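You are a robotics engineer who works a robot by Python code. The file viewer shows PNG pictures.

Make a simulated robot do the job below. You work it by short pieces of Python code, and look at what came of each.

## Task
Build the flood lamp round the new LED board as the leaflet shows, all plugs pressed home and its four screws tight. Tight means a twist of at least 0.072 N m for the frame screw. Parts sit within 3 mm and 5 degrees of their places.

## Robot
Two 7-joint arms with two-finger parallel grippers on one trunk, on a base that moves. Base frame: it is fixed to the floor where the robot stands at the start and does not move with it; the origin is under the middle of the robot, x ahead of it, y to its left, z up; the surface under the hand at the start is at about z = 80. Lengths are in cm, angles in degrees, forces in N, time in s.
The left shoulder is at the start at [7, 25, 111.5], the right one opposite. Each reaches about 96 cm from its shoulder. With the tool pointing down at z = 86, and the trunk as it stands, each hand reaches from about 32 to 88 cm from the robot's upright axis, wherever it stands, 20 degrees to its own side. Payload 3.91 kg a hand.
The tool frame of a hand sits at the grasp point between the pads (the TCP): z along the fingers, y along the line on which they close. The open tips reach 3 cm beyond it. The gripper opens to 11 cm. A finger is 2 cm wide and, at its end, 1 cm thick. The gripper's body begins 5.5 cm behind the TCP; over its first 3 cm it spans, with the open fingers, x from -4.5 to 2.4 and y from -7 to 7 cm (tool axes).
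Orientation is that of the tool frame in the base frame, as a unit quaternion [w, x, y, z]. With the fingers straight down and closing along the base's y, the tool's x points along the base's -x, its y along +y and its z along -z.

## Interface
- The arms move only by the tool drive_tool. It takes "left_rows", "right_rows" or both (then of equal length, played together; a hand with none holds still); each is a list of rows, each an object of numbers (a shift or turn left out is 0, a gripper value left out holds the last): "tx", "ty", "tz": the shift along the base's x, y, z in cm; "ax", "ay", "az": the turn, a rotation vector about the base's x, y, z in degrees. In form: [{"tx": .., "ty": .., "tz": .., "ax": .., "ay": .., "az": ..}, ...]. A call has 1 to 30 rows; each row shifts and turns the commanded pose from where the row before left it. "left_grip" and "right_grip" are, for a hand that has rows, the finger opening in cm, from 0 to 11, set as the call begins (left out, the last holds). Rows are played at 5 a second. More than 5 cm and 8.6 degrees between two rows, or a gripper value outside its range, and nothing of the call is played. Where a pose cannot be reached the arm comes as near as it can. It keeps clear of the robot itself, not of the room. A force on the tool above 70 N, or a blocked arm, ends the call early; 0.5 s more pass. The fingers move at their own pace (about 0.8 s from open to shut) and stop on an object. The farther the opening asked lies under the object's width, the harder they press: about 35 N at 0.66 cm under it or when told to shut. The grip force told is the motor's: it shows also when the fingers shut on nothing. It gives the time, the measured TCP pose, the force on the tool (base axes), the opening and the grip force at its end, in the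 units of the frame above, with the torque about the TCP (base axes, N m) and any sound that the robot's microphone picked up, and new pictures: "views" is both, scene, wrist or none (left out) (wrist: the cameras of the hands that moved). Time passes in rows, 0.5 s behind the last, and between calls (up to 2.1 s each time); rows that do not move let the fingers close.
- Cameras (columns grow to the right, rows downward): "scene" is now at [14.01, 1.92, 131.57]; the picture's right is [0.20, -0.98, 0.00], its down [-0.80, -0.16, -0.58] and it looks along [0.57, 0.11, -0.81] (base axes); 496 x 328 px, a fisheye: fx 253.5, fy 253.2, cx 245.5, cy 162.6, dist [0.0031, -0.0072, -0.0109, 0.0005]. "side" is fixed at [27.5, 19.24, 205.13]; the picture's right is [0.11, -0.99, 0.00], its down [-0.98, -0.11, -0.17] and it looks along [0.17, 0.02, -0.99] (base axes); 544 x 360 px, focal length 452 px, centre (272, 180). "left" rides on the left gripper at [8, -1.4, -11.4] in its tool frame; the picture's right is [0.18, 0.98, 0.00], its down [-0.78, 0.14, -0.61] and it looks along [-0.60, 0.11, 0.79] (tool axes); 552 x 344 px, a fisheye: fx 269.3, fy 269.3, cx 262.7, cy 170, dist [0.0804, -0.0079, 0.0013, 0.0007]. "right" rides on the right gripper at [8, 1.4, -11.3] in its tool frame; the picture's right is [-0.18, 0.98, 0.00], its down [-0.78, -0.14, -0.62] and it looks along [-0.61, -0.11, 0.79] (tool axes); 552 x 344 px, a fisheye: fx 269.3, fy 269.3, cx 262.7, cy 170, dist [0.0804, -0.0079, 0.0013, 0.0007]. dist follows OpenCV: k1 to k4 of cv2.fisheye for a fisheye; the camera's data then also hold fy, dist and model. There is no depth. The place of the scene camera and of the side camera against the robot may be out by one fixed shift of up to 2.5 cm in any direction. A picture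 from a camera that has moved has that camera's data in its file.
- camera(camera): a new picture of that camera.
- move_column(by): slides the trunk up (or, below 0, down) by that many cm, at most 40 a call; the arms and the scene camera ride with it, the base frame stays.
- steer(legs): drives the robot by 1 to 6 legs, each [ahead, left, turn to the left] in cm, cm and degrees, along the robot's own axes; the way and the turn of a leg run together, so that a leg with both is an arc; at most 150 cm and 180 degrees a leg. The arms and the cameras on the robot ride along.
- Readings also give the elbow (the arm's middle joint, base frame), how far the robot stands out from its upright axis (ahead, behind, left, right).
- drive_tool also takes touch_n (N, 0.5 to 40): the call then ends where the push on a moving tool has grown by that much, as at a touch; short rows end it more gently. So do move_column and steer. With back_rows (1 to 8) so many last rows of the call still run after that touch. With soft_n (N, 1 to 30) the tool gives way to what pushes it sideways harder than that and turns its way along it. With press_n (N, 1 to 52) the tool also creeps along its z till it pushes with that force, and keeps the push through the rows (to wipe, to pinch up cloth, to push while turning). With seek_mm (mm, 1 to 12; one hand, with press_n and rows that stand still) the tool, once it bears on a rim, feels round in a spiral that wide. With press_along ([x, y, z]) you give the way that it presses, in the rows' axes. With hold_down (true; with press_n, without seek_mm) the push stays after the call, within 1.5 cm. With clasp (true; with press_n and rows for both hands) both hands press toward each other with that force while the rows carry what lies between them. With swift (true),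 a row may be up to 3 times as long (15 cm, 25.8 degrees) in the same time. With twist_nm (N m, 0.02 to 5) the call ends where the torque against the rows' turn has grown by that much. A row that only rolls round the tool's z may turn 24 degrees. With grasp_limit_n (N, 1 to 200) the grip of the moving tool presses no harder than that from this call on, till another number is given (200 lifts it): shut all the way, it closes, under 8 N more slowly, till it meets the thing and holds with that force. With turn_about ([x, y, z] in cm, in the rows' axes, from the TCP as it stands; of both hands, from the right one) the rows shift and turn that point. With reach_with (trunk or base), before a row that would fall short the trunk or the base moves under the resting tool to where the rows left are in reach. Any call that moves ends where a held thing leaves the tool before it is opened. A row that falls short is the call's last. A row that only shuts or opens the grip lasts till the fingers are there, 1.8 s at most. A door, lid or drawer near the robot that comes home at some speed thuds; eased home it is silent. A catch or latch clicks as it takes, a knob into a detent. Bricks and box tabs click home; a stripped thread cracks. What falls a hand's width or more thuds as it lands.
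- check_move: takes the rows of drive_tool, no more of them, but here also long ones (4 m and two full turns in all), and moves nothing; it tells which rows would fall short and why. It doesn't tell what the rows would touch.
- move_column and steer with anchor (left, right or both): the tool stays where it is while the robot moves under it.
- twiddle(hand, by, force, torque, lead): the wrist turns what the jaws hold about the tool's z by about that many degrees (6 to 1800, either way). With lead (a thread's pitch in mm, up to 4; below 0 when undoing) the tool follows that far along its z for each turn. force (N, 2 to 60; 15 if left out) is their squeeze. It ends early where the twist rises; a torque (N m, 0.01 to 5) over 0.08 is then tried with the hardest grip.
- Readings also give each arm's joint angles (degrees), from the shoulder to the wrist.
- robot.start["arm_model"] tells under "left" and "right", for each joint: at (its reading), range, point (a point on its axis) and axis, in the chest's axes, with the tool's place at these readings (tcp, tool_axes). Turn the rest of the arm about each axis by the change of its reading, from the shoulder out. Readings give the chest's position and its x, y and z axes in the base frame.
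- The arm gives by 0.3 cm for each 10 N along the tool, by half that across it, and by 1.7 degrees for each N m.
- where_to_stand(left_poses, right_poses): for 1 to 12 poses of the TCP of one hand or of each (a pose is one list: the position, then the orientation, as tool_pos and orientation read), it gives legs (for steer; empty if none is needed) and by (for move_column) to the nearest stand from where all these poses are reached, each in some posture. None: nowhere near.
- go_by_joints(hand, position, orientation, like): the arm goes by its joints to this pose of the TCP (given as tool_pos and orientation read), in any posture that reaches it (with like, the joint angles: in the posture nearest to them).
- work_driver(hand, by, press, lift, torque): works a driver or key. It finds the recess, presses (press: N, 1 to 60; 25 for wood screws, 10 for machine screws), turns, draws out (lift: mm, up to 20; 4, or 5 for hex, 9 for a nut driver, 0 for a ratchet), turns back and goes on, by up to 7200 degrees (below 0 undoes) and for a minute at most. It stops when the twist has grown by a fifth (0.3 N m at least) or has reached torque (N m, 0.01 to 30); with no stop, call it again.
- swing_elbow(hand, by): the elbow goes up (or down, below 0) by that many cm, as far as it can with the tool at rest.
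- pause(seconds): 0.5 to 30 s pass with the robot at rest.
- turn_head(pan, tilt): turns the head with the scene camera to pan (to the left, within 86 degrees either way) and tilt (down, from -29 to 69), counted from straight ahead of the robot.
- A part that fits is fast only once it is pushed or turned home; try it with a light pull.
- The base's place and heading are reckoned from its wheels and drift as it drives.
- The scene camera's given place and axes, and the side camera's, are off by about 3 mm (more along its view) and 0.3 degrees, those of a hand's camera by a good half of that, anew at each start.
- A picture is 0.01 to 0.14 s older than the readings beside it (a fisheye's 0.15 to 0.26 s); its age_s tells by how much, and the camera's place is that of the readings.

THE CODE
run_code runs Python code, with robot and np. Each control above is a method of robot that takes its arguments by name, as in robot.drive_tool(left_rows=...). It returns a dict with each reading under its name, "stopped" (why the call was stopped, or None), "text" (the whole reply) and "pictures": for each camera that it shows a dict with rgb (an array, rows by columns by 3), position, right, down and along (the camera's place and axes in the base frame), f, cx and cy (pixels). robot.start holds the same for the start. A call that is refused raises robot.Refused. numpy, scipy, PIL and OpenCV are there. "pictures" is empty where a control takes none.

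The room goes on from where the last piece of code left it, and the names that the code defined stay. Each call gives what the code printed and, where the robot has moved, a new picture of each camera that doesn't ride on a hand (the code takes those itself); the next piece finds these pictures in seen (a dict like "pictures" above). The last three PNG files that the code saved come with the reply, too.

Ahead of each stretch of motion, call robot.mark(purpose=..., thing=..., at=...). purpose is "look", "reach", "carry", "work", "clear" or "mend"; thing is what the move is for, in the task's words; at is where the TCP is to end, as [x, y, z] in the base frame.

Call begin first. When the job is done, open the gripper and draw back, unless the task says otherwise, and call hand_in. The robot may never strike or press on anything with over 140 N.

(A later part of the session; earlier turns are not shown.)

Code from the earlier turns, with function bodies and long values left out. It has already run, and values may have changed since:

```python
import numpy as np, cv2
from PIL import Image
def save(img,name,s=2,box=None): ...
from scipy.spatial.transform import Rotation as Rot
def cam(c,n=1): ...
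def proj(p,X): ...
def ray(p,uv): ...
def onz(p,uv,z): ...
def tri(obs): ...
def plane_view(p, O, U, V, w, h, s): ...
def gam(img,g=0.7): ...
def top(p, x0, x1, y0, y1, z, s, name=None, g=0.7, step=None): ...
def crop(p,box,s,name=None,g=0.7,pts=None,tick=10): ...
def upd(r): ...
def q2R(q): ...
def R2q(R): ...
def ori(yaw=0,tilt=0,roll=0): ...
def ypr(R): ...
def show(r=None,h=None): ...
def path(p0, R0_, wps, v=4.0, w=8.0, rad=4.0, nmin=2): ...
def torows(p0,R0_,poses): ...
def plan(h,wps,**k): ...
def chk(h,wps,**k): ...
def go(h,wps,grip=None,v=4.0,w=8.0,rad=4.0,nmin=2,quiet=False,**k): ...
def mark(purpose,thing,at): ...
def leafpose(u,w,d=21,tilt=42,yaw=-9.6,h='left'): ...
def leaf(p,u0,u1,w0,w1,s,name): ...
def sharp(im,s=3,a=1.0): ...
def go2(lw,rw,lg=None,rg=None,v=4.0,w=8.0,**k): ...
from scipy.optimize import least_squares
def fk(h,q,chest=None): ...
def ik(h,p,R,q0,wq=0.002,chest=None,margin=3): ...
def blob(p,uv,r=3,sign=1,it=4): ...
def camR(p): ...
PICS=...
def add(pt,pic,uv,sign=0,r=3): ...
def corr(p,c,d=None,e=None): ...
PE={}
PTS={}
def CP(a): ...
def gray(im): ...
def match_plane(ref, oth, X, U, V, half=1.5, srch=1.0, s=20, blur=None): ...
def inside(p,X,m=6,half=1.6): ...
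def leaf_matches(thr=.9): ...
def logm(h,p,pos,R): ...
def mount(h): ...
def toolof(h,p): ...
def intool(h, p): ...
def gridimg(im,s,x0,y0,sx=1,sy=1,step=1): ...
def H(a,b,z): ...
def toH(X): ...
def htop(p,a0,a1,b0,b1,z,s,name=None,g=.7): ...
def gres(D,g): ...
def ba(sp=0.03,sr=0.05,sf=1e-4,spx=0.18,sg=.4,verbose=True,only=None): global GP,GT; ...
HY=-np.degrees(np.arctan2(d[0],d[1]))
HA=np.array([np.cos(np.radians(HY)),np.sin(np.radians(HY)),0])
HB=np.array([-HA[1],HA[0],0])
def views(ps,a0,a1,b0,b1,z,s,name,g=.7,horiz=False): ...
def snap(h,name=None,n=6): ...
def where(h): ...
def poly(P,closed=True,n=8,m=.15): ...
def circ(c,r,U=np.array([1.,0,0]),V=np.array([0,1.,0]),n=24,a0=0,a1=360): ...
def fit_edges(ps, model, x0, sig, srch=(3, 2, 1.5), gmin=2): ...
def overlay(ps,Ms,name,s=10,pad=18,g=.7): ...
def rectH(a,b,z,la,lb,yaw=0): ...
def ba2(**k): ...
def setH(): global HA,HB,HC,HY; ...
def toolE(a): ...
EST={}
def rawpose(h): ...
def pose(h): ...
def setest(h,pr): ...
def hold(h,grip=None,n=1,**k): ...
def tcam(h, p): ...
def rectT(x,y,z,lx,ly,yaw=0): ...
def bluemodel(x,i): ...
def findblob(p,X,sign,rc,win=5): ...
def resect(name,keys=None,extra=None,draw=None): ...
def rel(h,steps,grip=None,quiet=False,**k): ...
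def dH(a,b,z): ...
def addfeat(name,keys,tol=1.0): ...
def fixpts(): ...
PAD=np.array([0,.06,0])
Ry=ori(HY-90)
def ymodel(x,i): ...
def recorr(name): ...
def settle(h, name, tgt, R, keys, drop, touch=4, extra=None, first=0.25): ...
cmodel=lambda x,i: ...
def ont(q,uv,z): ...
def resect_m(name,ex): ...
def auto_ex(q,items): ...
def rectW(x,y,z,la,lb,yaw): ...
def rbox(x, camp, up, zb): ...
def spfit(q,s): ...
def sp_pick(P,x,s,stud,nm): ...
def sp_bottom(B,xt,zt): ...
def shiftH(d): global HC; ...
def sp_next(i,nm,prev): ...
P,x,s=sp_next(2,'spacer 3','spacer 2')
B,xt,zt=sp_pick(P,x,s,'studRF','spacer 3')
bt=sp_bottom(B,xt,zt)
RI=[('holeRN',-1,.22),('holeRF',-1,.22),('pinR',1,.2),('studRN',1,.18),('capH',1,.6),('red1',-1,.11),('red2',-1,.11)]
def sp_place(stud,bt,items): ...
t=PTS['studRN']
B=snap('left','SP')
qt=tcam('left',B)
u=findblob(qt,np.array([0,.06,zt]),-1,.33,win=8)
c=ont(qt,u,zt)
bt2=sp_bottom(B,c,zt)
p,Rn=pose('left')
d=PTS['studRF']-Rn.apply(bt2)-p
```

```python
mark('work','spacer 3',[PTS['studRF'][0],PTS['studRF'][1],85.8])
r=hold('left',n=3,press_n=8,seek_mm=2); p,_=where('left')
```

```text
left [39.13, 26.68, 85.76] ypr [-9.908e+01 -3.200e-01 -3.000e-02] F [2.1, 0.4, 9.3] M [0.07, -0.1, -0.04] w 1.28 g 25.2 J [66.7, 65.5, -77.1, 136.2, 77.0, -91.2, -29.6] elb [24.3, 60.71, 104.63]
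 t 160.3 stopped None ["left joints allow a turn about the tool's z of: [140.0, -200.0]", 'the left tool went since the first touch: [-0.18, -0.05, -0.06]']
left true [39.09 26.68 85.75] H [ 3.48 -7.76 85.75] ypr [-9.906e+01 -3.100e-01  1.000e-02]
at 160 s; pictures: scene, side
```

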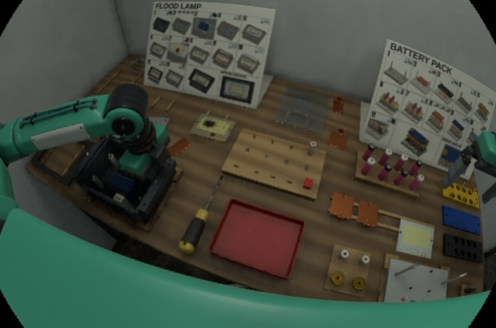

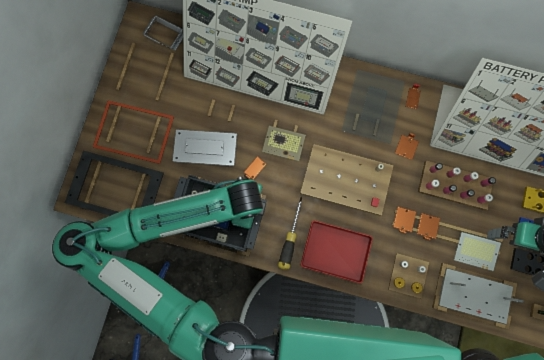

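```python
PICS['X7']=PICS['X7']
def lpics(names): return [corr(*PICS[n]) if n not in PE else CP(n) for n in names]
# plate pictures resected on the plate's own holes
PTS['plLN']=PTS['plRN']+PTS['plLF']-PTS['plRF']
PL=[('plRN',-1,.3),('plRF',-1,.3),('plLF',-1,.3),('plLN',-1,.3)]
def localfix(q,items,win=8):
    ex=auto_ex(q,items); X=np.array([o[1] for o in ex]); U=np.array([o[2] for o in ex])
    f=lambda e:np.r_[((proj(corr(q,None,np.zeros(7),e),X)-U)/.3).ravel(),e/np.array([.1]*3+[.12]*3)]
    e=least_squares(f,np.zeros(6),loss='soft_l1').x; print([o[0] for o in ex],e.round(2),np.abs(f(e)[:-6]*.3).max().round(1)); return corr(q,None,np.zeros(7),e)
pp=[localfix(corr(*PICS[n]),PL) for n in('H1','D3','X7','L0')]
pc=np.mean([PTS[k] for k,_,_ in PL],0); d=PTS['plLF']-PTS['plRF']; pyaw=-np.degrees(np.arctan2(d[0],d[1])); print(pc,pyaw)
def ltop(p,c,yaw,a0,a1,b0,b1,z,s,g=.7):
    A=np.array([np.cos(np.radians(yaw)),np.sin(np.radians(yaw)),0]); Bv=np.array([-A[1],A[0],0])
    return gridimg(gam(plane_view(p,np.array([c[0],c[1],z])+a1*A+b1*Bv,-Bv,-A,b1-b0,a1-a0,s),g),s,b1,a1,-1,-1)
for z,nm in((pc[2],'a.png'),(81.9,'b.png')):
    ims=[ltop(p,pc,pyaw,-6,6,-10,10,z,40,1) for p in pp]
    Image.fromarray(np.concatenate([np.concatenate(ims[:2],1),np.concatenate(ims[2:],1)],0)).save(nm)
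```

```text
['plRN', 'plRF'] [ 0.07  0.    0.04 -0.01 -0.09  0.02] 0.2
['plRN', 'plRF'] [-0.03  0.06  0.01  0.02 -0.02 -0.01] 0.2
['plRN', 'plRF'] [ 0.04 -0.02  0.12 -0.03 -0.11 -0.  ] 0.2
['plRN', 'plRF', 'plLF', 'plLN'] [-0.03  0.08 -0.    0.12  0.02  0.02] 0.2
[55.19508681 41.42104993 81.17049262] 2.6102791308810347
at 160 s; pictures: a.png, b.png
```

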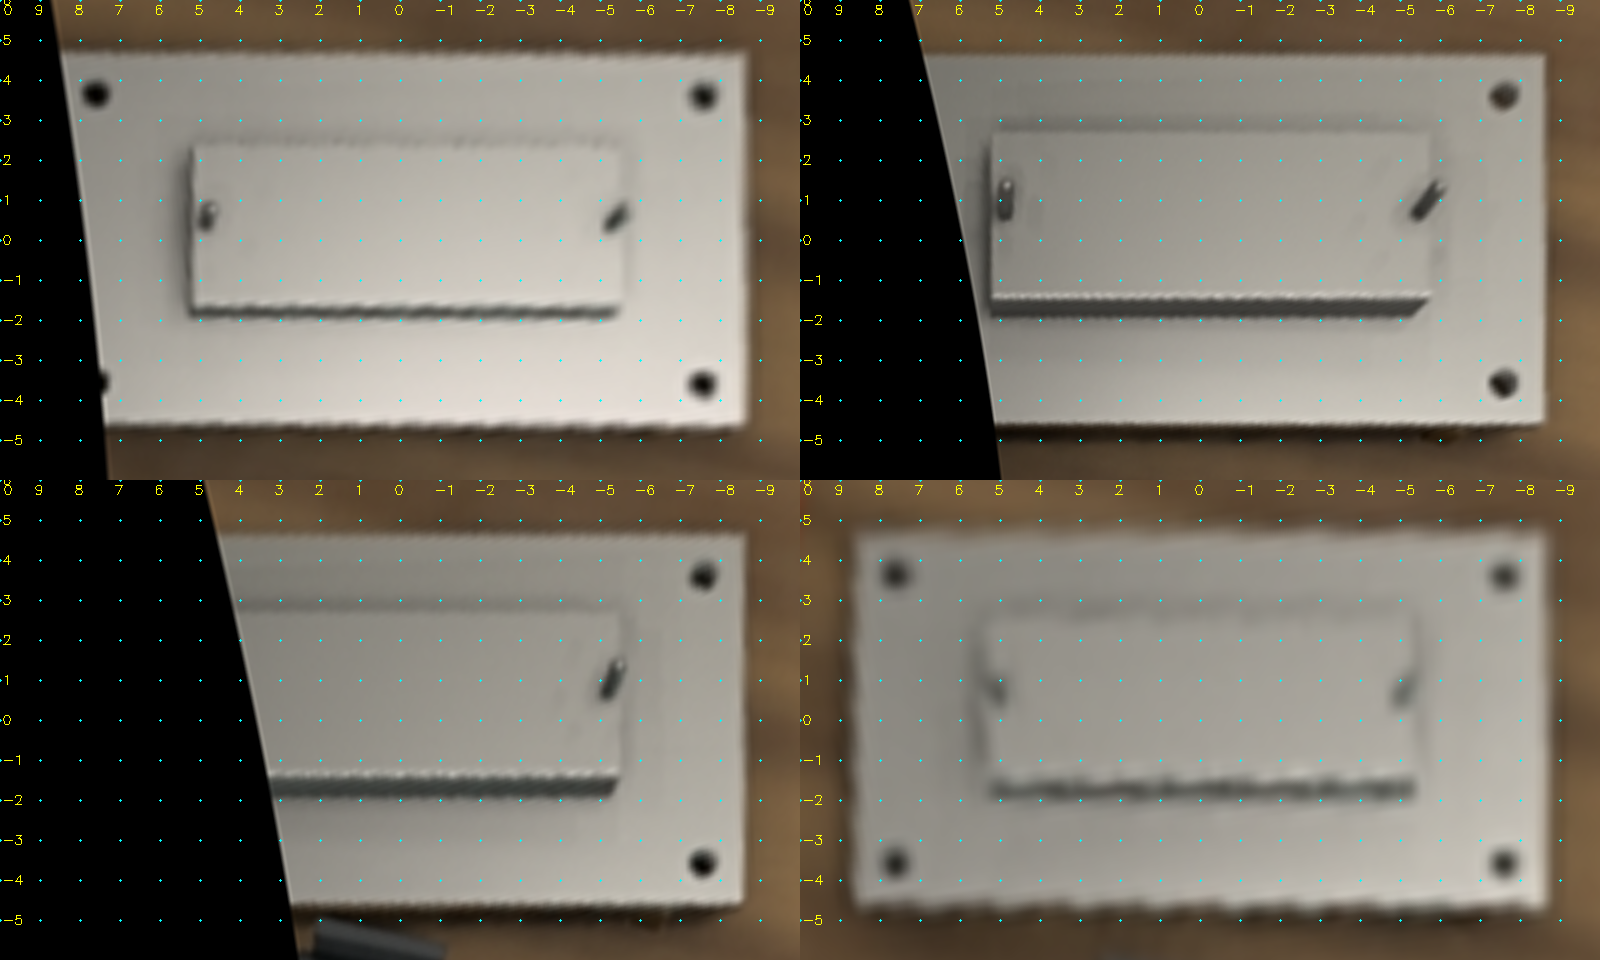

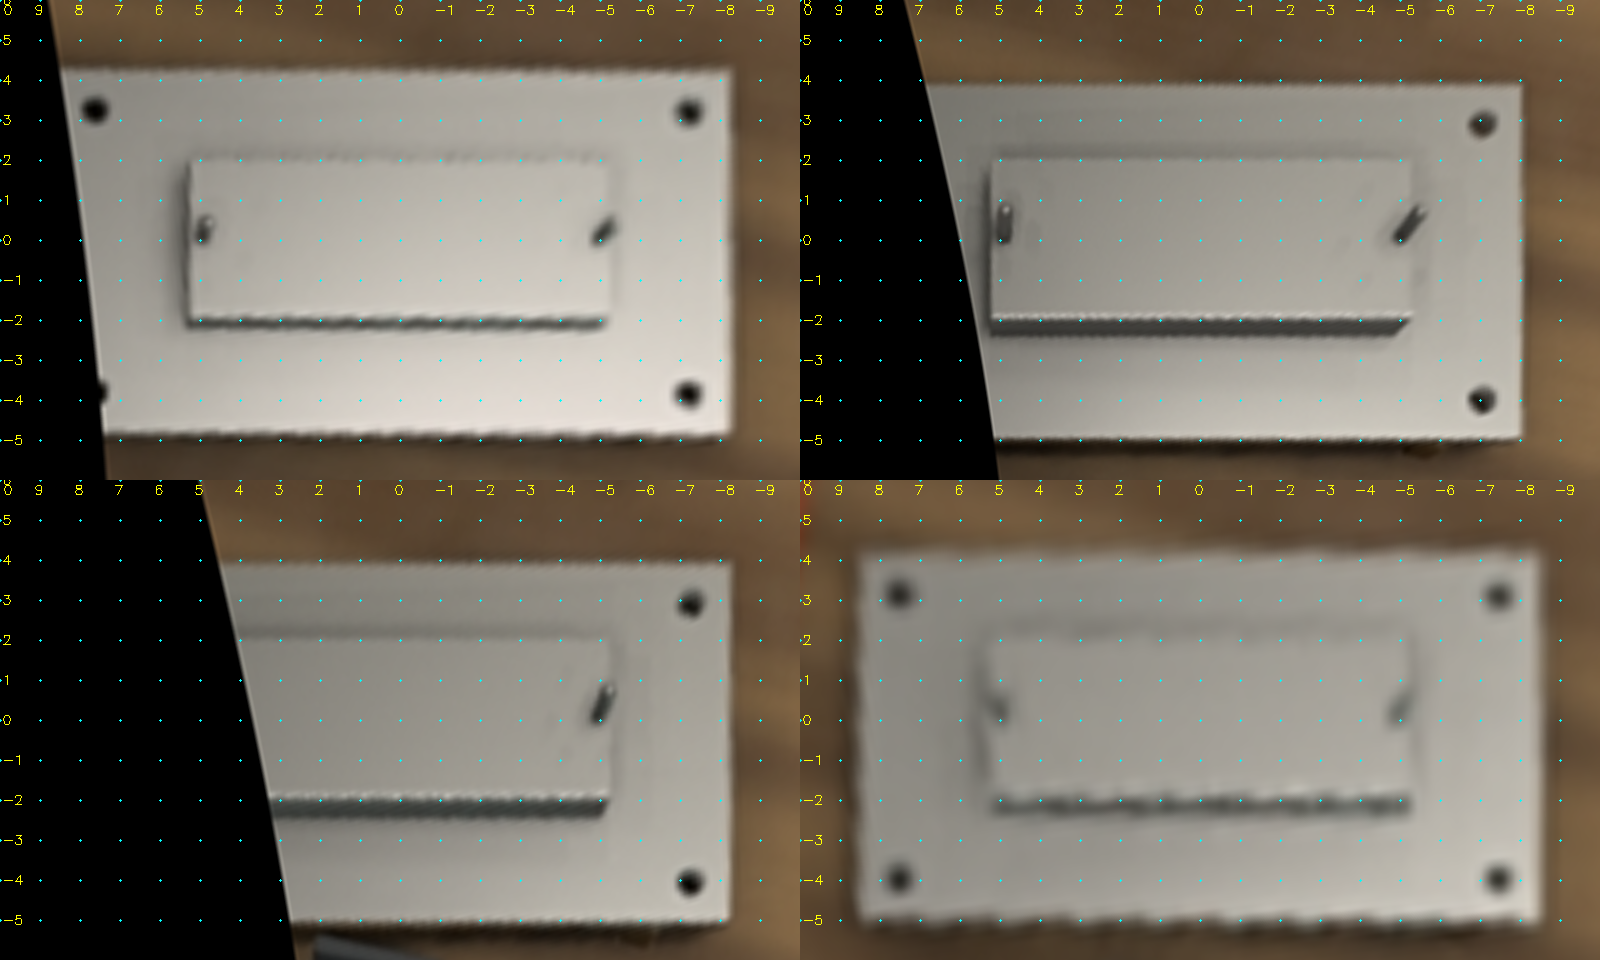

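```python
p0,_=pose('left'); mark('clear','spacer 3',p0+[0,0,8])
hold('left',2.0)
s=PTS['sp3']; Rp=ori(pyaw-90)
pr,_=pose('right')
lw=[(p0+[0,0,9.5],None),([pc[0]-1,pc[1]-1,95],Rp),([pc[0],pc[1],90],Rp)]
rw=[([s[0]-1,s[1]-2,99],ori(HY-80)),([s[0]-.06,s[1],90.0],Ry)]
go2(lw,rw,check=True)
mark('reach','spacer 4',[s[0],s[1],86.6])
go2(lw,rw,rg=2.6)
P=snap('right','RP1'); x,M=spfit(P,s); overlay([P],[M],'c.png',pad=25,s=6); where('right')
LP1=snap('left','LP1'); save(gam(LP1['rgb']),'a.png',2.5); save(gam(P['rgb']),'b.png',2.5)
```

```text
left [39.08, 26.67, 85.71] ypr [-9.917e+01 -4.100e-01  5.000e-02] F [0.5, 0.1, 0.0] M [-0.02, 0.02, -0.01] w 2.0 g 0.0 J [66.6, 65.4, -77.2, 136.2, 77.0, -91.3, -29.5] elb [23.86, 60.38, 104.8]
 t 161.2 stopped None ["left joints allow a turn about the tool's z of: [140.0, -200.0]"]
14 every row is in reach
left [55.13, 41.45, 89.56] ypr [-87.57   0.16  -0.17] F [0.1, -0.4, -0.4] M [0.02, -0.02, 0.01] w 2.0 g 0.1 J [70.9, 67.1, -70.6, 103.9, 83.4, -93.3, -52.2] elb [23.35, 61.02, 107.23]
right [54.16, -7.22, 90.01] ypr [-99.08   0.1   -0.24] F [0.3, 0.3, 0.4] M [0.02, -0.02, 0.0] w 2.54 g 0.1 J [93.3, 28.6, -98.3, 104.9, -88.9, 82.9, -5.0] elb [42.95, -42.56, 113.7]
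 t 165.1 stopped None ["left joints allow a turn about the tool's z of: [120.0, -220.0]", "right joints allow a turn about the tool's z of: [180.0, -160.0]"]
fit [54.428 -7.355  0.685  0.364] n 36 / 36 rms 0.27
right true [54.23 -7.2  89.99] H [ 23.77 -38.83  89.99] ypr [-99.07   0.12  -0.22]
at 165 s; pictures: scene, side, c.png, a.png, b.png
```

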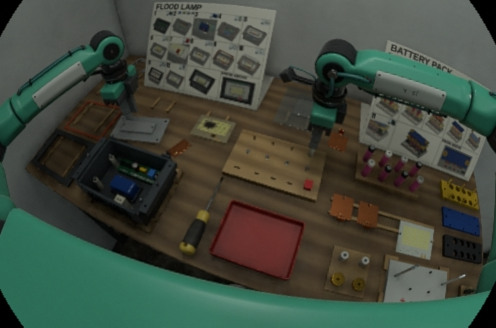

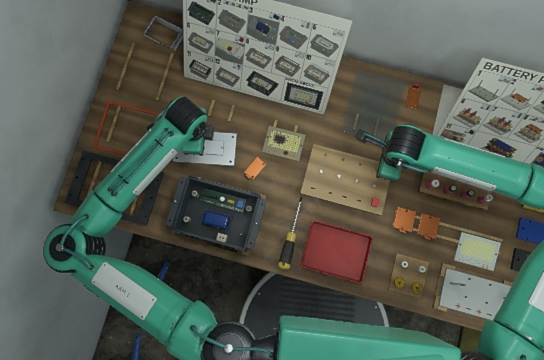

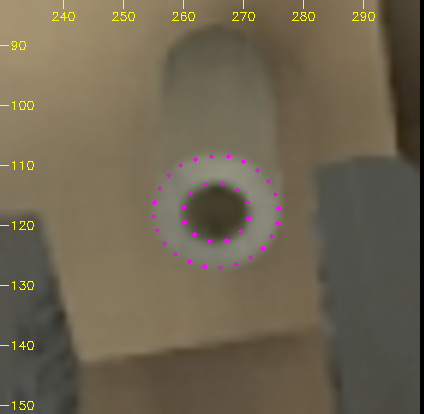

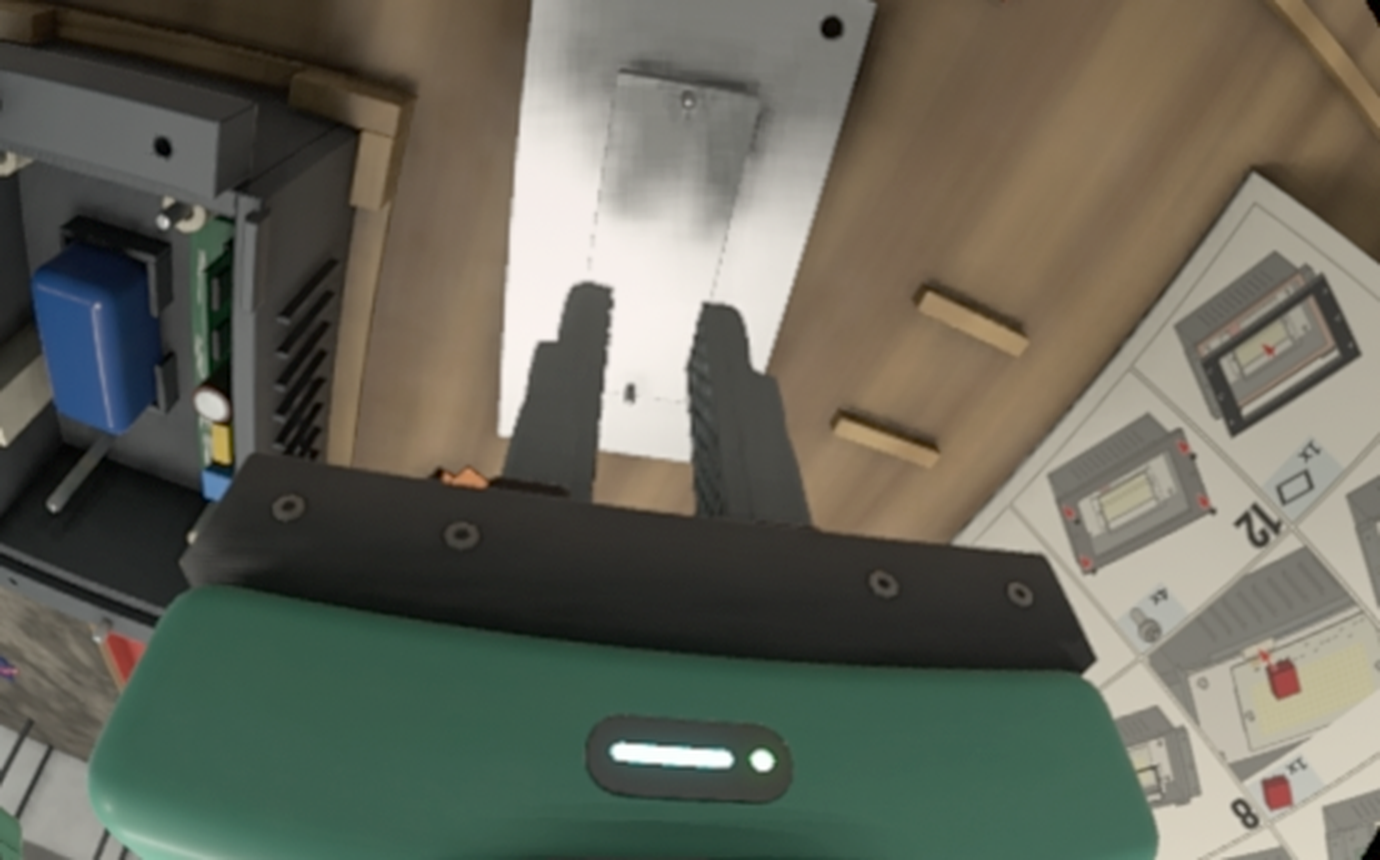

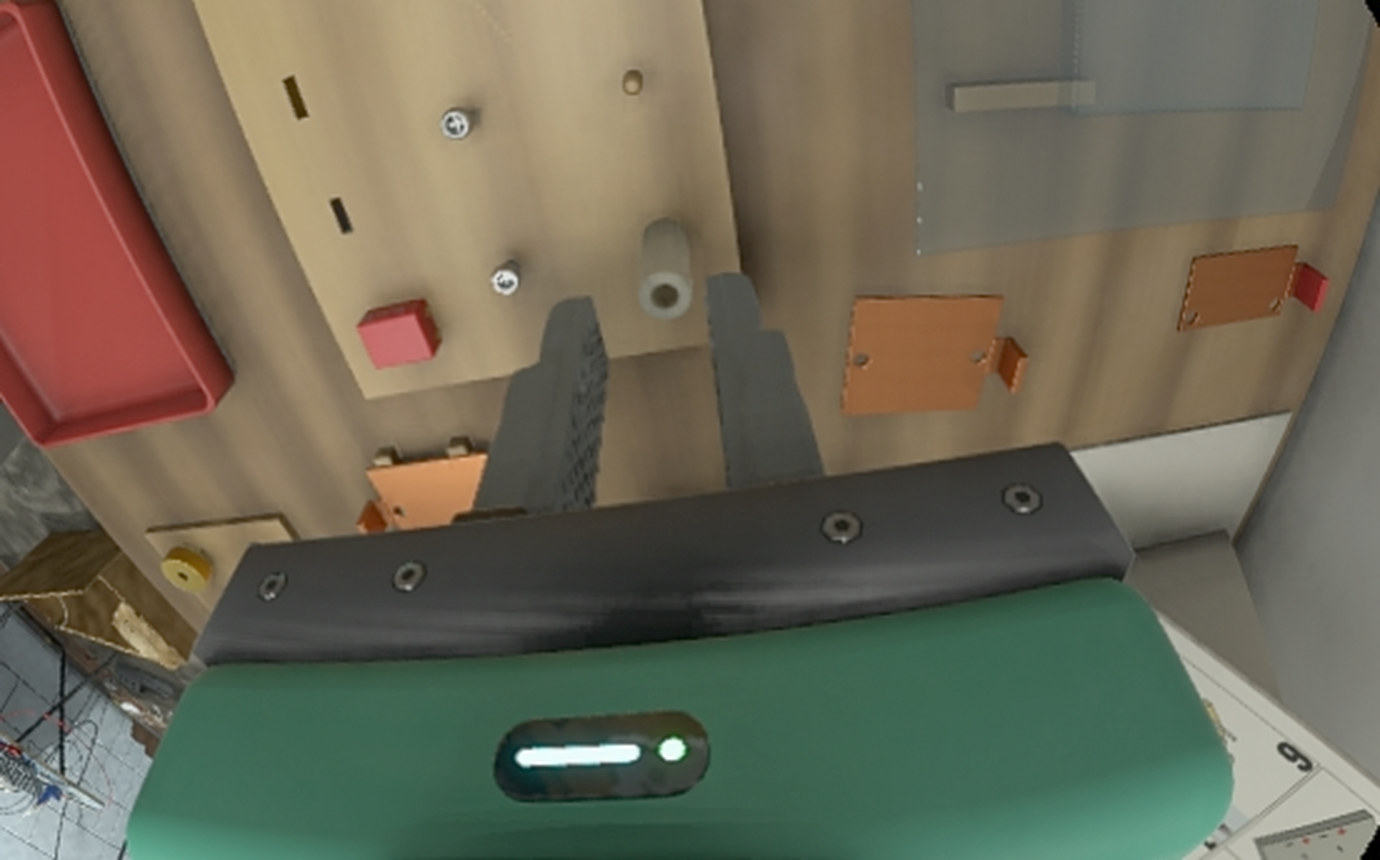

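```python
PADS={'left':PAD,'right':np.zeros(3)}
t=PTS['studRN']; hv=np.array([t[0],t[1],92.4])
p0=np.array([x[0],x[1],86.6])
print(robot.check_move(right_rows=plan('right',[(p0+[0,0,10],None),(hv+[0,0,4.2],Ry),(hv-[0,0,6.6],Ry)],rad=3))['text'])
setest('right',P['tool'])
go('right',[(p0,Ry)],v=1.5,quiet=True)
hold('right',0.6)
p0,_=pose('right'); zt=p0[2]-s[2]
mark('carry','spacer 4',[t[0],t[1],85.8])
go('right',[(p0+[0,0,3],None),(p0+[0,0,10],None),(hv+[0,0,4.2],Ry),(hv,Ry)],rad=3)
B=snap('right','SP4'); qt=tcam('right',B)
m=lambda x,i:circ(np.array([x[0],x[1],zt]),x[2],n=12)
u=findblob(qt,np.array([0,0,zt]),-1,.33,win=8); c=ont(qt,u,zt)
xt=fit_edges([qt],m,[c[0],c[1],.34],[.2,.2,.05],srch=(2,1.5)); print('zt',zt)
bt=sp_bottom(B,xt,zt); print(bt)
RI2=[('holeRN',-1,.22),('holeRF',-1,.22),('pinR',1,.2),('studRF',1,.18),('red1',-1,.11),('red2',-1,.11)]
q=resect_m('SP4',auto_ex(B,RI2))
save(gam(B['rgb']),'b.png',2.5)
```

```text
every row is in reach
right [54.36, -7.52, 86.74] ypr [-99.17   0.24   0.1 ] F [0.7, 0.7, 0.5] M [0.0, -0.06, 0.04] w 1.27 g 26.8 J [90.7, 28.7, -99.9, 104.3, -92.2, 80.6, -5.1] elb [43.11, -42.64, 112.08]
 t 166.9 stopped None ["right joints allow a turn about the tool's z of: [180.0, -160.0]"]
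right [32.26, 28.1, 92.22] ypr [-9.917e+01 -7.000e-02 -9.000e-02] F [0.2, -0.3, -0.6] M [0.02, 0.01, -0.01] w 1.27 g 27.0 J [97.4, -23.4, -95.2, 87.7, -83.2, 82.1, 29.4] elb [42.56, -7.31, 116.2]
 t 171.1 stopped None ["right joints allow a turn about the tool's z of: [140.0, -200.0]"]
fit [ 0.062 -0.075  0.369] n 11 / 12 rms 0.16
zt 1.1773256297157246
fit [ 0.14  -0.065] n 14 / 14 rms 0.24
[ 0.10097342 -0.06981525  5.07732563]
resect SP4 {'holeRN': [0.1, -2.1], 'holeRF': [0.0, 0.3], 'pinR': [0.8, -0.3], 'studRF': [-0.2, 0.4], 'red1': [-0.1, 0.1], 'red2': [-0.2, -0.0]} [-0.01 -0.05 -0.11 -0.    0.   -0.01]
right true [32.31 28.21 92.2 ] H [-3.46 -7.32 92.2 ] ypr [-9.905e+01 -1.100e-01 -2.000e-02]
at 171 s; pictures: scene, side, a.png, b.png
```

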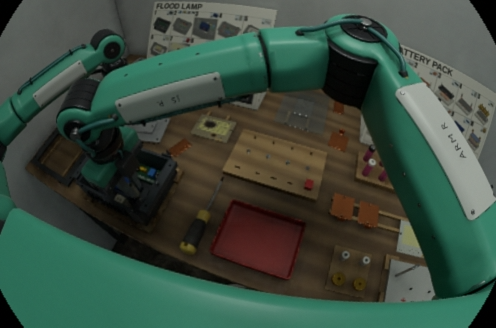

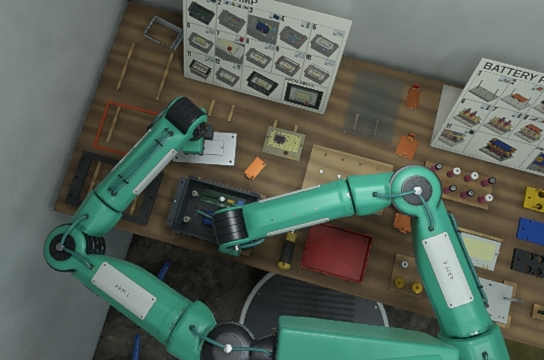

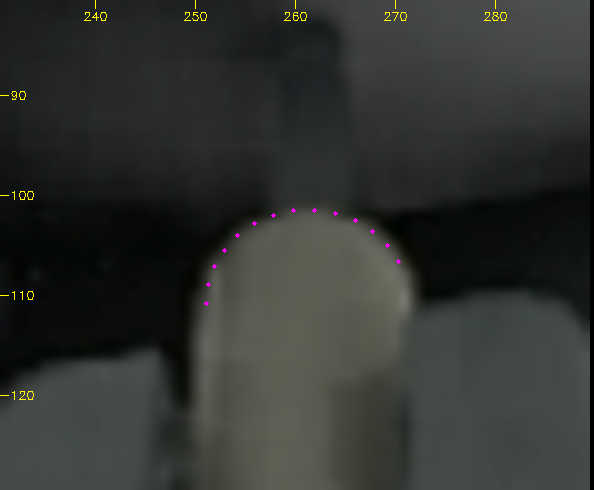

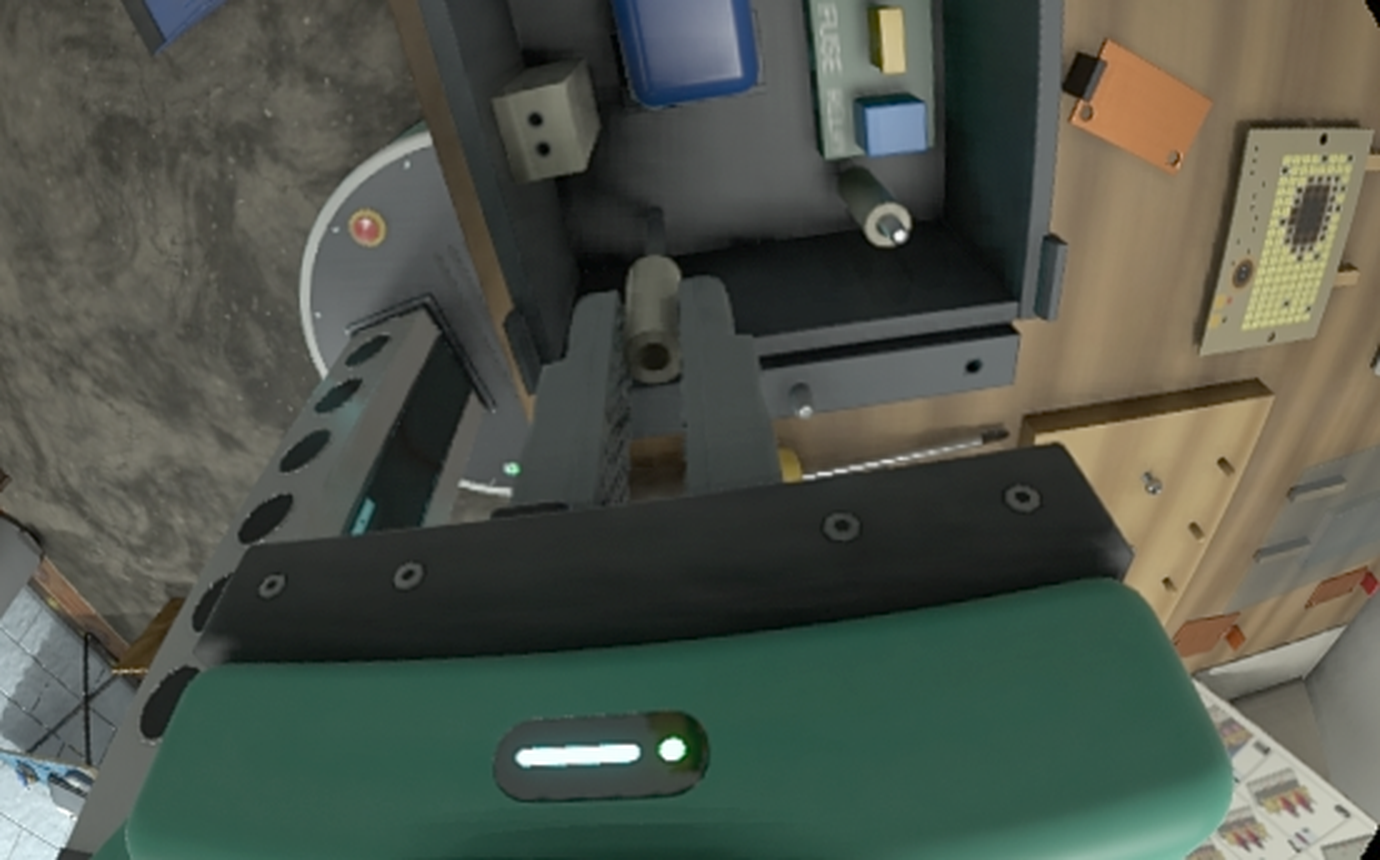

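```python
PADS['right']=np.array([0,-.07,0])
def sp_place(stud,bt,items,h):
    t=PTS[stud]; tg=t-Ry.apply(bt)+[0,0,.65]; p,_=pose(h); tg[:2]=p[:2]+.8*(tg[:2]-p[:2])
    go(h,[(tg,Ry)],v=.8,quiet=True)
    B=snap(h,'SP'); q=resect_m('SP',auto_ex(B,items)); p,Rn=pose(h); d=t-Rn.apply(bt)-p; print('corr',(d@HA).round(2),(d@HB).round(2),d[2].round(2))
    if np.hypot(d[0],d[1])>.3: return None
    return rel(h,[[d[0],d[1],-.15],[0,0,-.25],[0,0,-.3]]+[[0,0,-.45]]*12,touch_n=5)
r=sp_place('studRN',bt,RI2[1:],'right'); p,_=where('right')
```

```text
resect SP {'holeRF': [-0.2, 0.3], 'pinR': [0.6, -0.4], 'studRF': [-0.1, 0.2], 'red1': [-0.1, -0.0], 'red2': [0.0, -0.1]} [ 0.03  0.02 -0.12  0.02 -0.   -0.07]
right true [32.27 27.88 91.63] H [-3.45 -7.65 91.63] ypr [-9.905e+01 -1.400e-01 -2.000e-02]
corr -0.06 -0.01 -0.71
right [32.07, 27.67, 85.82] ypr [-9.908e+01 -7.000e-02 -9.000e-02] F [-0.8, -0.2, -0.2] M [-0.02, 0.02, -0.01] w 1.27 g 26.4 J [90.6, -23.4, -100.0, 87.8, -89.4, 79.7, 30.1] elb [42.79, -7.27, 111.32]
 t 175.9 stopped stopped in row 15 (right hand): the force on the tool changed by as much as was asked; the commanded pose now lies on the row's line, as far along as the tool got ["right joints allow a turn about the tool's z of: [140.0, -200.0]", "stopped in row 15 (right hand): the force on the tool changed by as much as was asked; the commanded pose now lies on the row's line, as far along as the tool got"]
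right true [32.21 27.76 85.85] H [-3.49 -7.78 85.85] ypr [-9.903e+01 -1.200e-01 -1.000e-02]
at 176 s; pictures: scene, side
```

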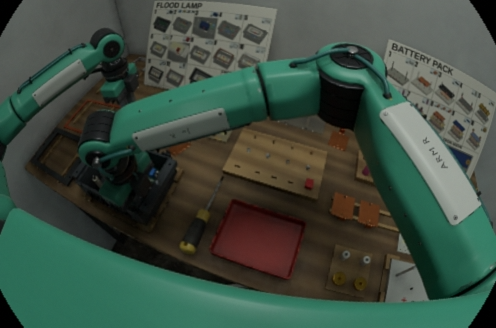

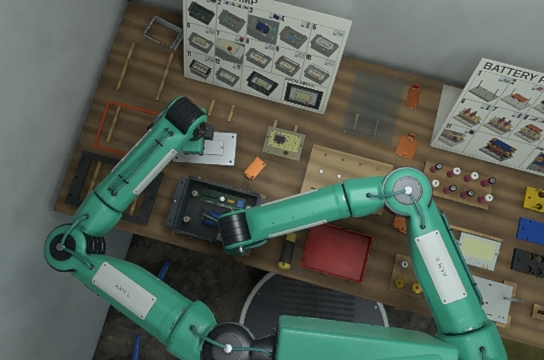

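```python
def rect3(x):
    # cx,cy,cz,la,lb,yaw,pitch(about b, far edge up),roll(about a)
    R=Rot.from_euler('ZYX',[x[5],-x[6],x[7]],degrees=True)
    return np.array(x[:3])+R.apply([[i*x[3]/2,j*x[4]/2,0] for i,j in((1,1),(1,-1),(-1,-1),(-1,1))])
for a,b in [((220.5,78),(500.7,242.3)),((306,64),(461,231.5)),((207.5,15.5),(493.3,270.5))]: print(tri([(CP('RL1'),a),(CP('S2'),b)]))
ps=[CP('RL1'),CP('S2'),CP('C2')]
xl=fit_edges(ps,lambda x,i:poly(rect3(x)),[35,-35.2,80.8,7.6,11,-9,5,0],[.5,.5,.5,.3,.3,3,10,3],srch=(4,3,2,1.5))
print(rect3(xl).round(2))
overlay(ps,[poly(rect3(xl))]*3,'a.png',s=6,pad=12)
```

```text
(array([ 37.81733813, -42.11667354,  81.72288165]), [array([-0. ,  0.2]), array([-0.1,  0.1])])
(array([ 39.61212769, -31.4910642 ,  81.29759174]), [array([ 0. , -0.2]), array([ 0.1, -0.1])])
(array([ 30.14854929, -40.69580874,  81.03382364]), [array([-0.1, -0.4]), array([ 0. , -0.2])])
fit [ 34.81  -35.248  81.492   8.027  10.091  -8.941  23.828   0.195] n 84 / 96 rms 0.61
[[ 39.21 -30.83  83.13]
 [ 37.66 -40.8   83.1 ]
 [ 30.41 -39.66  79.85]
 [ 31.96 -29.69  79.89]]
at 176 s; pictures: a.png
```

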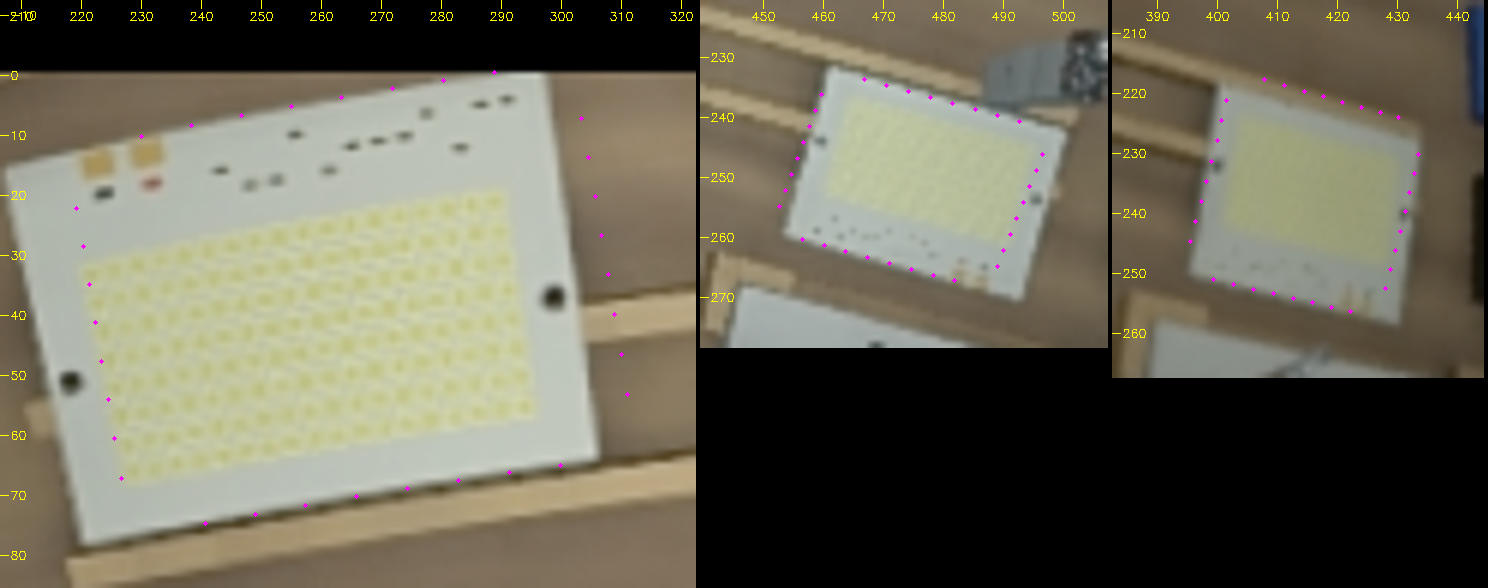

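```python
def padmodel(x,i):
    T=rectW(x[0],x[1],81.95,4.0,10.5,x[2]); O=rectW(x[0],x[1],81.17,9.2,17.2,x[2])
    return np.concatenate([poly(O[[0,1]],False,m=.05,n=14)[:7],poly(O[[2,3]],False,m=.05,n=14)[7:],poly(T[[3,0]],False),circ(rectW(x[0],x[1],81.17,7.2,15.2,x[2])[0],.34,n=10)])
xp=fit_edges([LP1],padmodel,[pc[0],pc[1],pyaw],[.3,.3,2],srch=(4,2,1.5))
overlay([LP1],[padmodel(xp,0)],'c.png',s=5)
setest('left',LP1['tool']); Rp=ori(xp[2]-90); gp=np.array([xp[0],xp[1],85.6])-Rp.apply(PAD)
p0,_=pose('right'); mark('clear','spacer 4',p0+[0,0,8])
hold('right',2.0)
rw=[(p0+[0,0,10],None),([42,-5,98],None),([35,-34,96],Ry),([35,-36.1,91],Ry)]
lw=[(gp,Rp)]
go2(lw,rw,check=True)
mark('reach','new LED board',[35,-36.1,84])
go2(lw,rw,lg=5.2,rg=9.6)
E1=snap('right','E1'); where('right'); save(gam(E1['rgb']),'a.png',2.5)
```

```text
fit [55.323 41.36   2.401] n 31 / 32 rms 0.49
right [32.09, 27.63, 85.82] ypr [-99.08  -0.     0.  ] F [-0.5, -0.3, -0.5] M [-0.03, -0.01, -0.04] w 1.99 g 0.0 J [90.6, -23.3, -100.0, 87.8, -89.3, 79.7, 30.1] elb [42.79, -7.27, 111.32]
 t 176.5 stopped None ["right joints allow a turn about the tool's z of: [140.0, -200.0]"]
21 every row is in reach
left [55.13, 41.48, 85.55] ypr [-8.757e+01  2.400e-01  8.000e-02] F [0.0, -0.5, 0.0] M [-0.03, -0.07, 0.01] w 5.2 g 0.1 J [67.5, 66.8, -72.2, 103.1, 80.9, -88.7, -52.7] elb [23.58, 61.04, 105.31]
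right [34.82, -35.94, 91.29] ypr [-99.17  -0.26   0.22] F [-0.7, 0.7, 0.6] M [0.01, -0.01, 0.03] w 9.6 g 0.1 J [88.8, 87.0, -91.8, 140.9, -92.5, 87.8, -26.9] elb [11.06, -64.82, 111.37]
 t 181.9 stopped None ["left joints allow a turn about the tool's z of: [120.0, -220.0]", "right joints allow a turn about the tool's z of: [190.0, -140.0]"]
right true [ 34.86 -35.92  91.26] H [  9.18 -70.25  91.26] ypr [-99.09  -0.29   0.24]
at 182 s; pictures: scene, side, c.png, a.png
```

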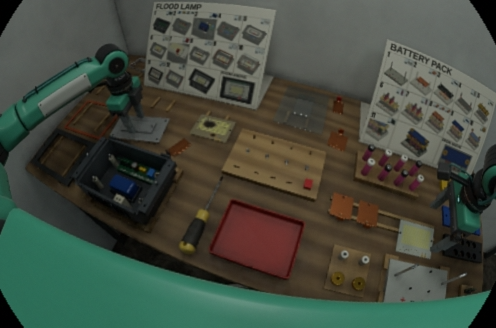

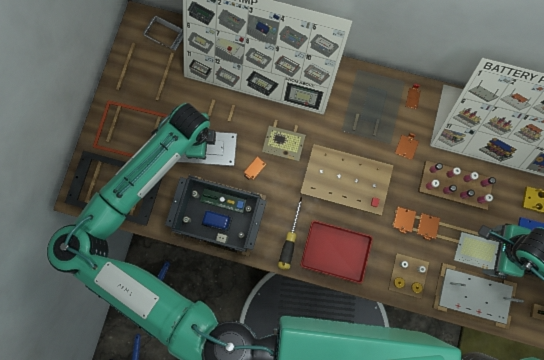

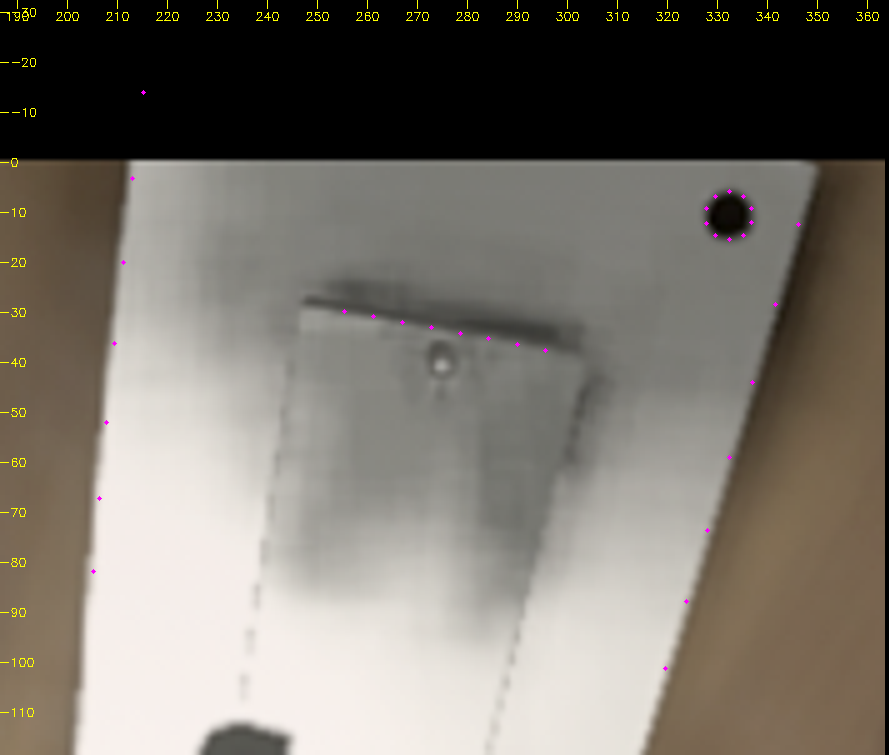

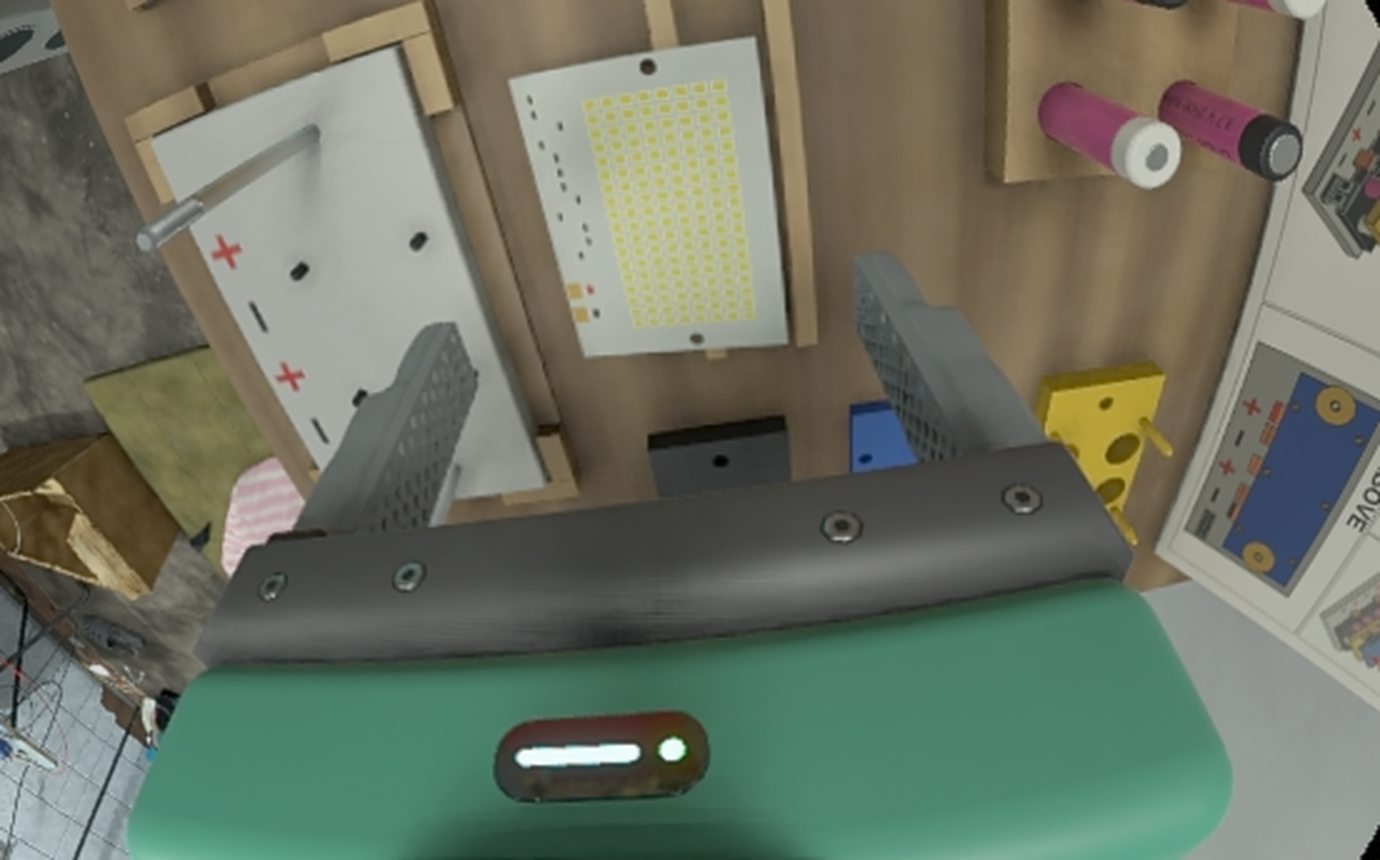

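```python
mark('reach','steel plate',[gp[0],gp[1],84.25])
r=rel('left',[[0,0,-.5],[0,0,-.3]]+[[0,0,-.15]]*6+[[0,0,.1]],touch_n=2.5,back_rows=1)
p0,_=where('left')
if 83.9<p0[2]<84.6:
    hold('left',3.0)
    LP2=snap('left','LP2'); save(gam(LP2['rgb']),'a.png',2.5)
```

```text
left [55.25, 41.36, 84.25] ypr [-8.757e+01  2.400e-01  8.000e-02] F [0.1, 0.0, -0.3] M [-0.03, -0.01, 0.01] w 5.2 g 0.1 J [66.2, 66.6, -72.5, 102.7, 80.0, -87.3, -52.8] elb [23.38, 61.1, 105.37]
 t 184.2 stopped stopped in row 9 (left hand): the force on the tool changed by as much as was asked; the commanded pose now lies on the row's line, as far along as the tool got ["left joints allow a turn about the tool's z of: [120.0, -220.0]", "stopped in row 9 (left hand): the force on the tool changed by as much as was asked; the commanded pose now lies on the row's line, as far along as the tool got"]
left true [55.12 41.42 84.2 ] H [16.98  9.33 84.2 ] ypr [-87.59   0.21   0.09]
left [55.26, 41.42, 84.07] ypr [-87.57   0.16  -0.  ] F [0.5, 0.2, 3.1] M [0.05, 0.13, 0.04] w 3.97 g 33.4 J [66.2, 66.5, -72.5, 102.4, 80.1, -87.5, -52.9] elb [23.38, 61.1, 105.37]
 t 184.8 stopped None ["left joints allow a turn about the tool's z of: [120.0, -220.0]"]
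at 185 s; pictures: scene, side, a.png
```

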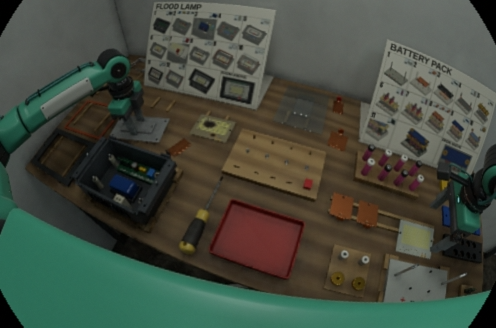

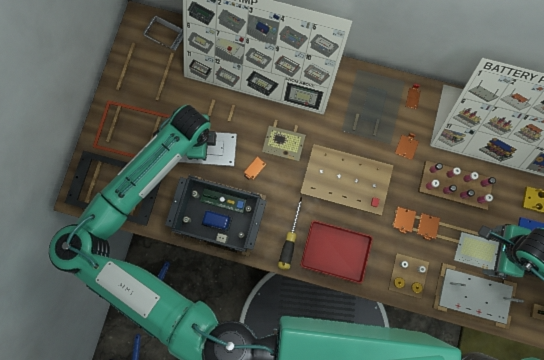

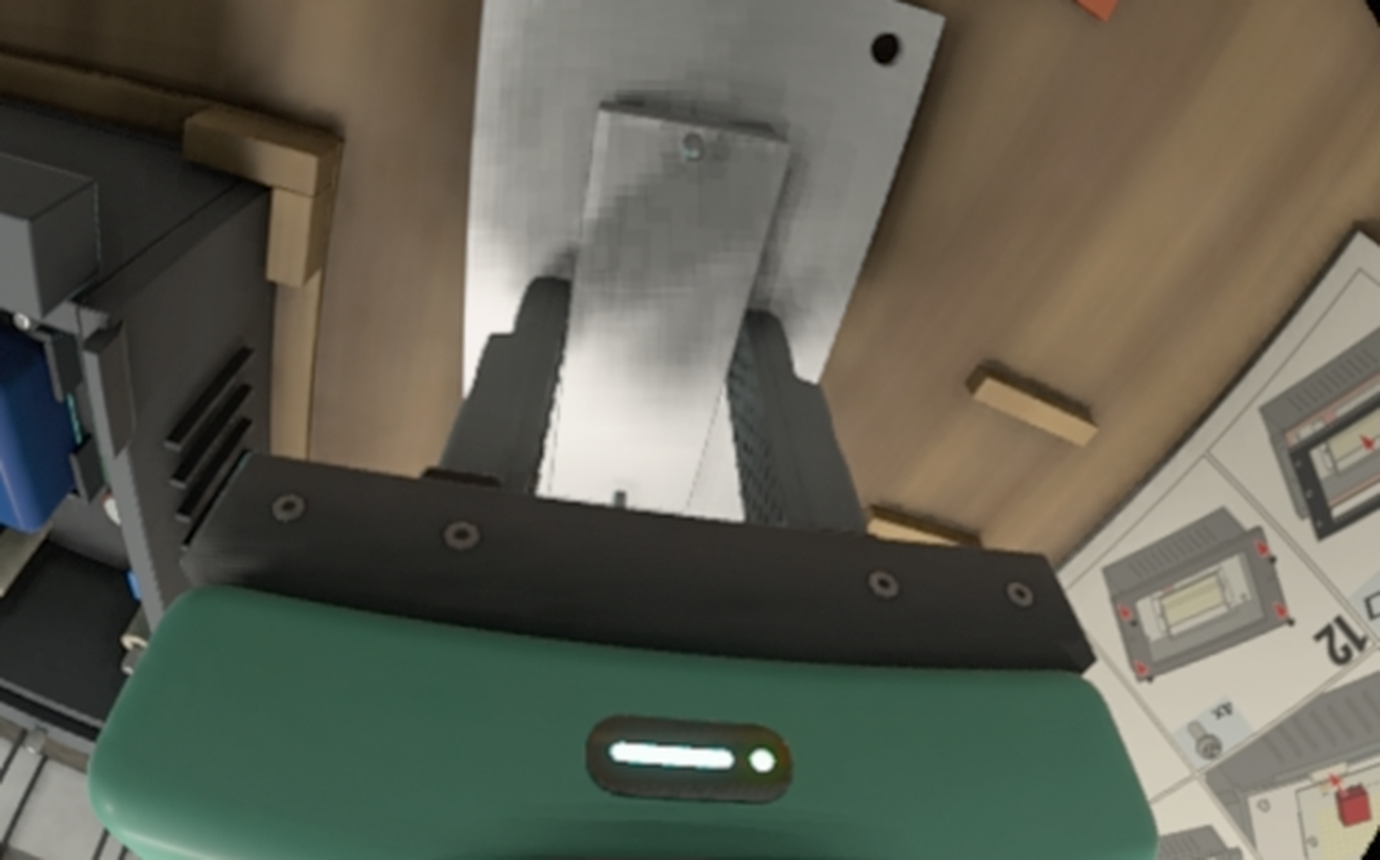

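```python
SH=np.array([.15,-.04,-.03]); OLD=['H1','L0','B4','B5','B7','Y3','K3','D3','X5']
def CPh(n):
    q=CP(n)
    if n in OLD: q['position']=q['position']+SH
    return q
X7q=resect_m('X7',auto_ex(corr(*PICS['X7']),[('studLF',1,.18),('studRN',1,.18),('capH',1,.6)]))
for z,nm in((87.55,'a.png'),):
    ims=[htop(q,4,9,4,13,z,80,g=.55) for q in(CPh('H1'),CPh('D3'),CPh('B4'),CPh('X5'))]
    ims2=[htop(q,-9,-4,4,13,z,80,g=.55) for q in(CPh('H1'),CPh('D3'),CPh('B4'),CPh('L0'))]
    Image.fromarray(np.concatenate([np.concatenate(ims[:2],1),np.concatenate(ims[2:],1)],0)).save('a.png')
    Image.fromarray(np.concatenate([np.concatenate(ims2[:2],1),np.concatenate(ims2[2:],1)],0)).save('b.png')
ims=[htop(q,4,9,4,13,88.3,80,g=.55) for q in(CPh('H1'),CPh('D3'),CPh('B4'),CPh('X5'))]
Image.fromarray(np.concatenate([np.concatenate(ims[:2],1),np.concatenate(ims[2:],1)],0)).save('c.png')
EST.clear()
```

```text
resect X7 {'studLF': [0.3, 0.1], 'studRN': [0.1, 0.2], 'capH': [-0.9, -0.2]} [ 0.06 -0.09  0.09 -0.04 -0.   -0.02]
left true [35.41 35.02 94.09] H [-1.48 -0.1  94.09] ypr [-98.93   0.18  -0.2 ]
at 185 s; pictures: a.png, b.png, c.png
```

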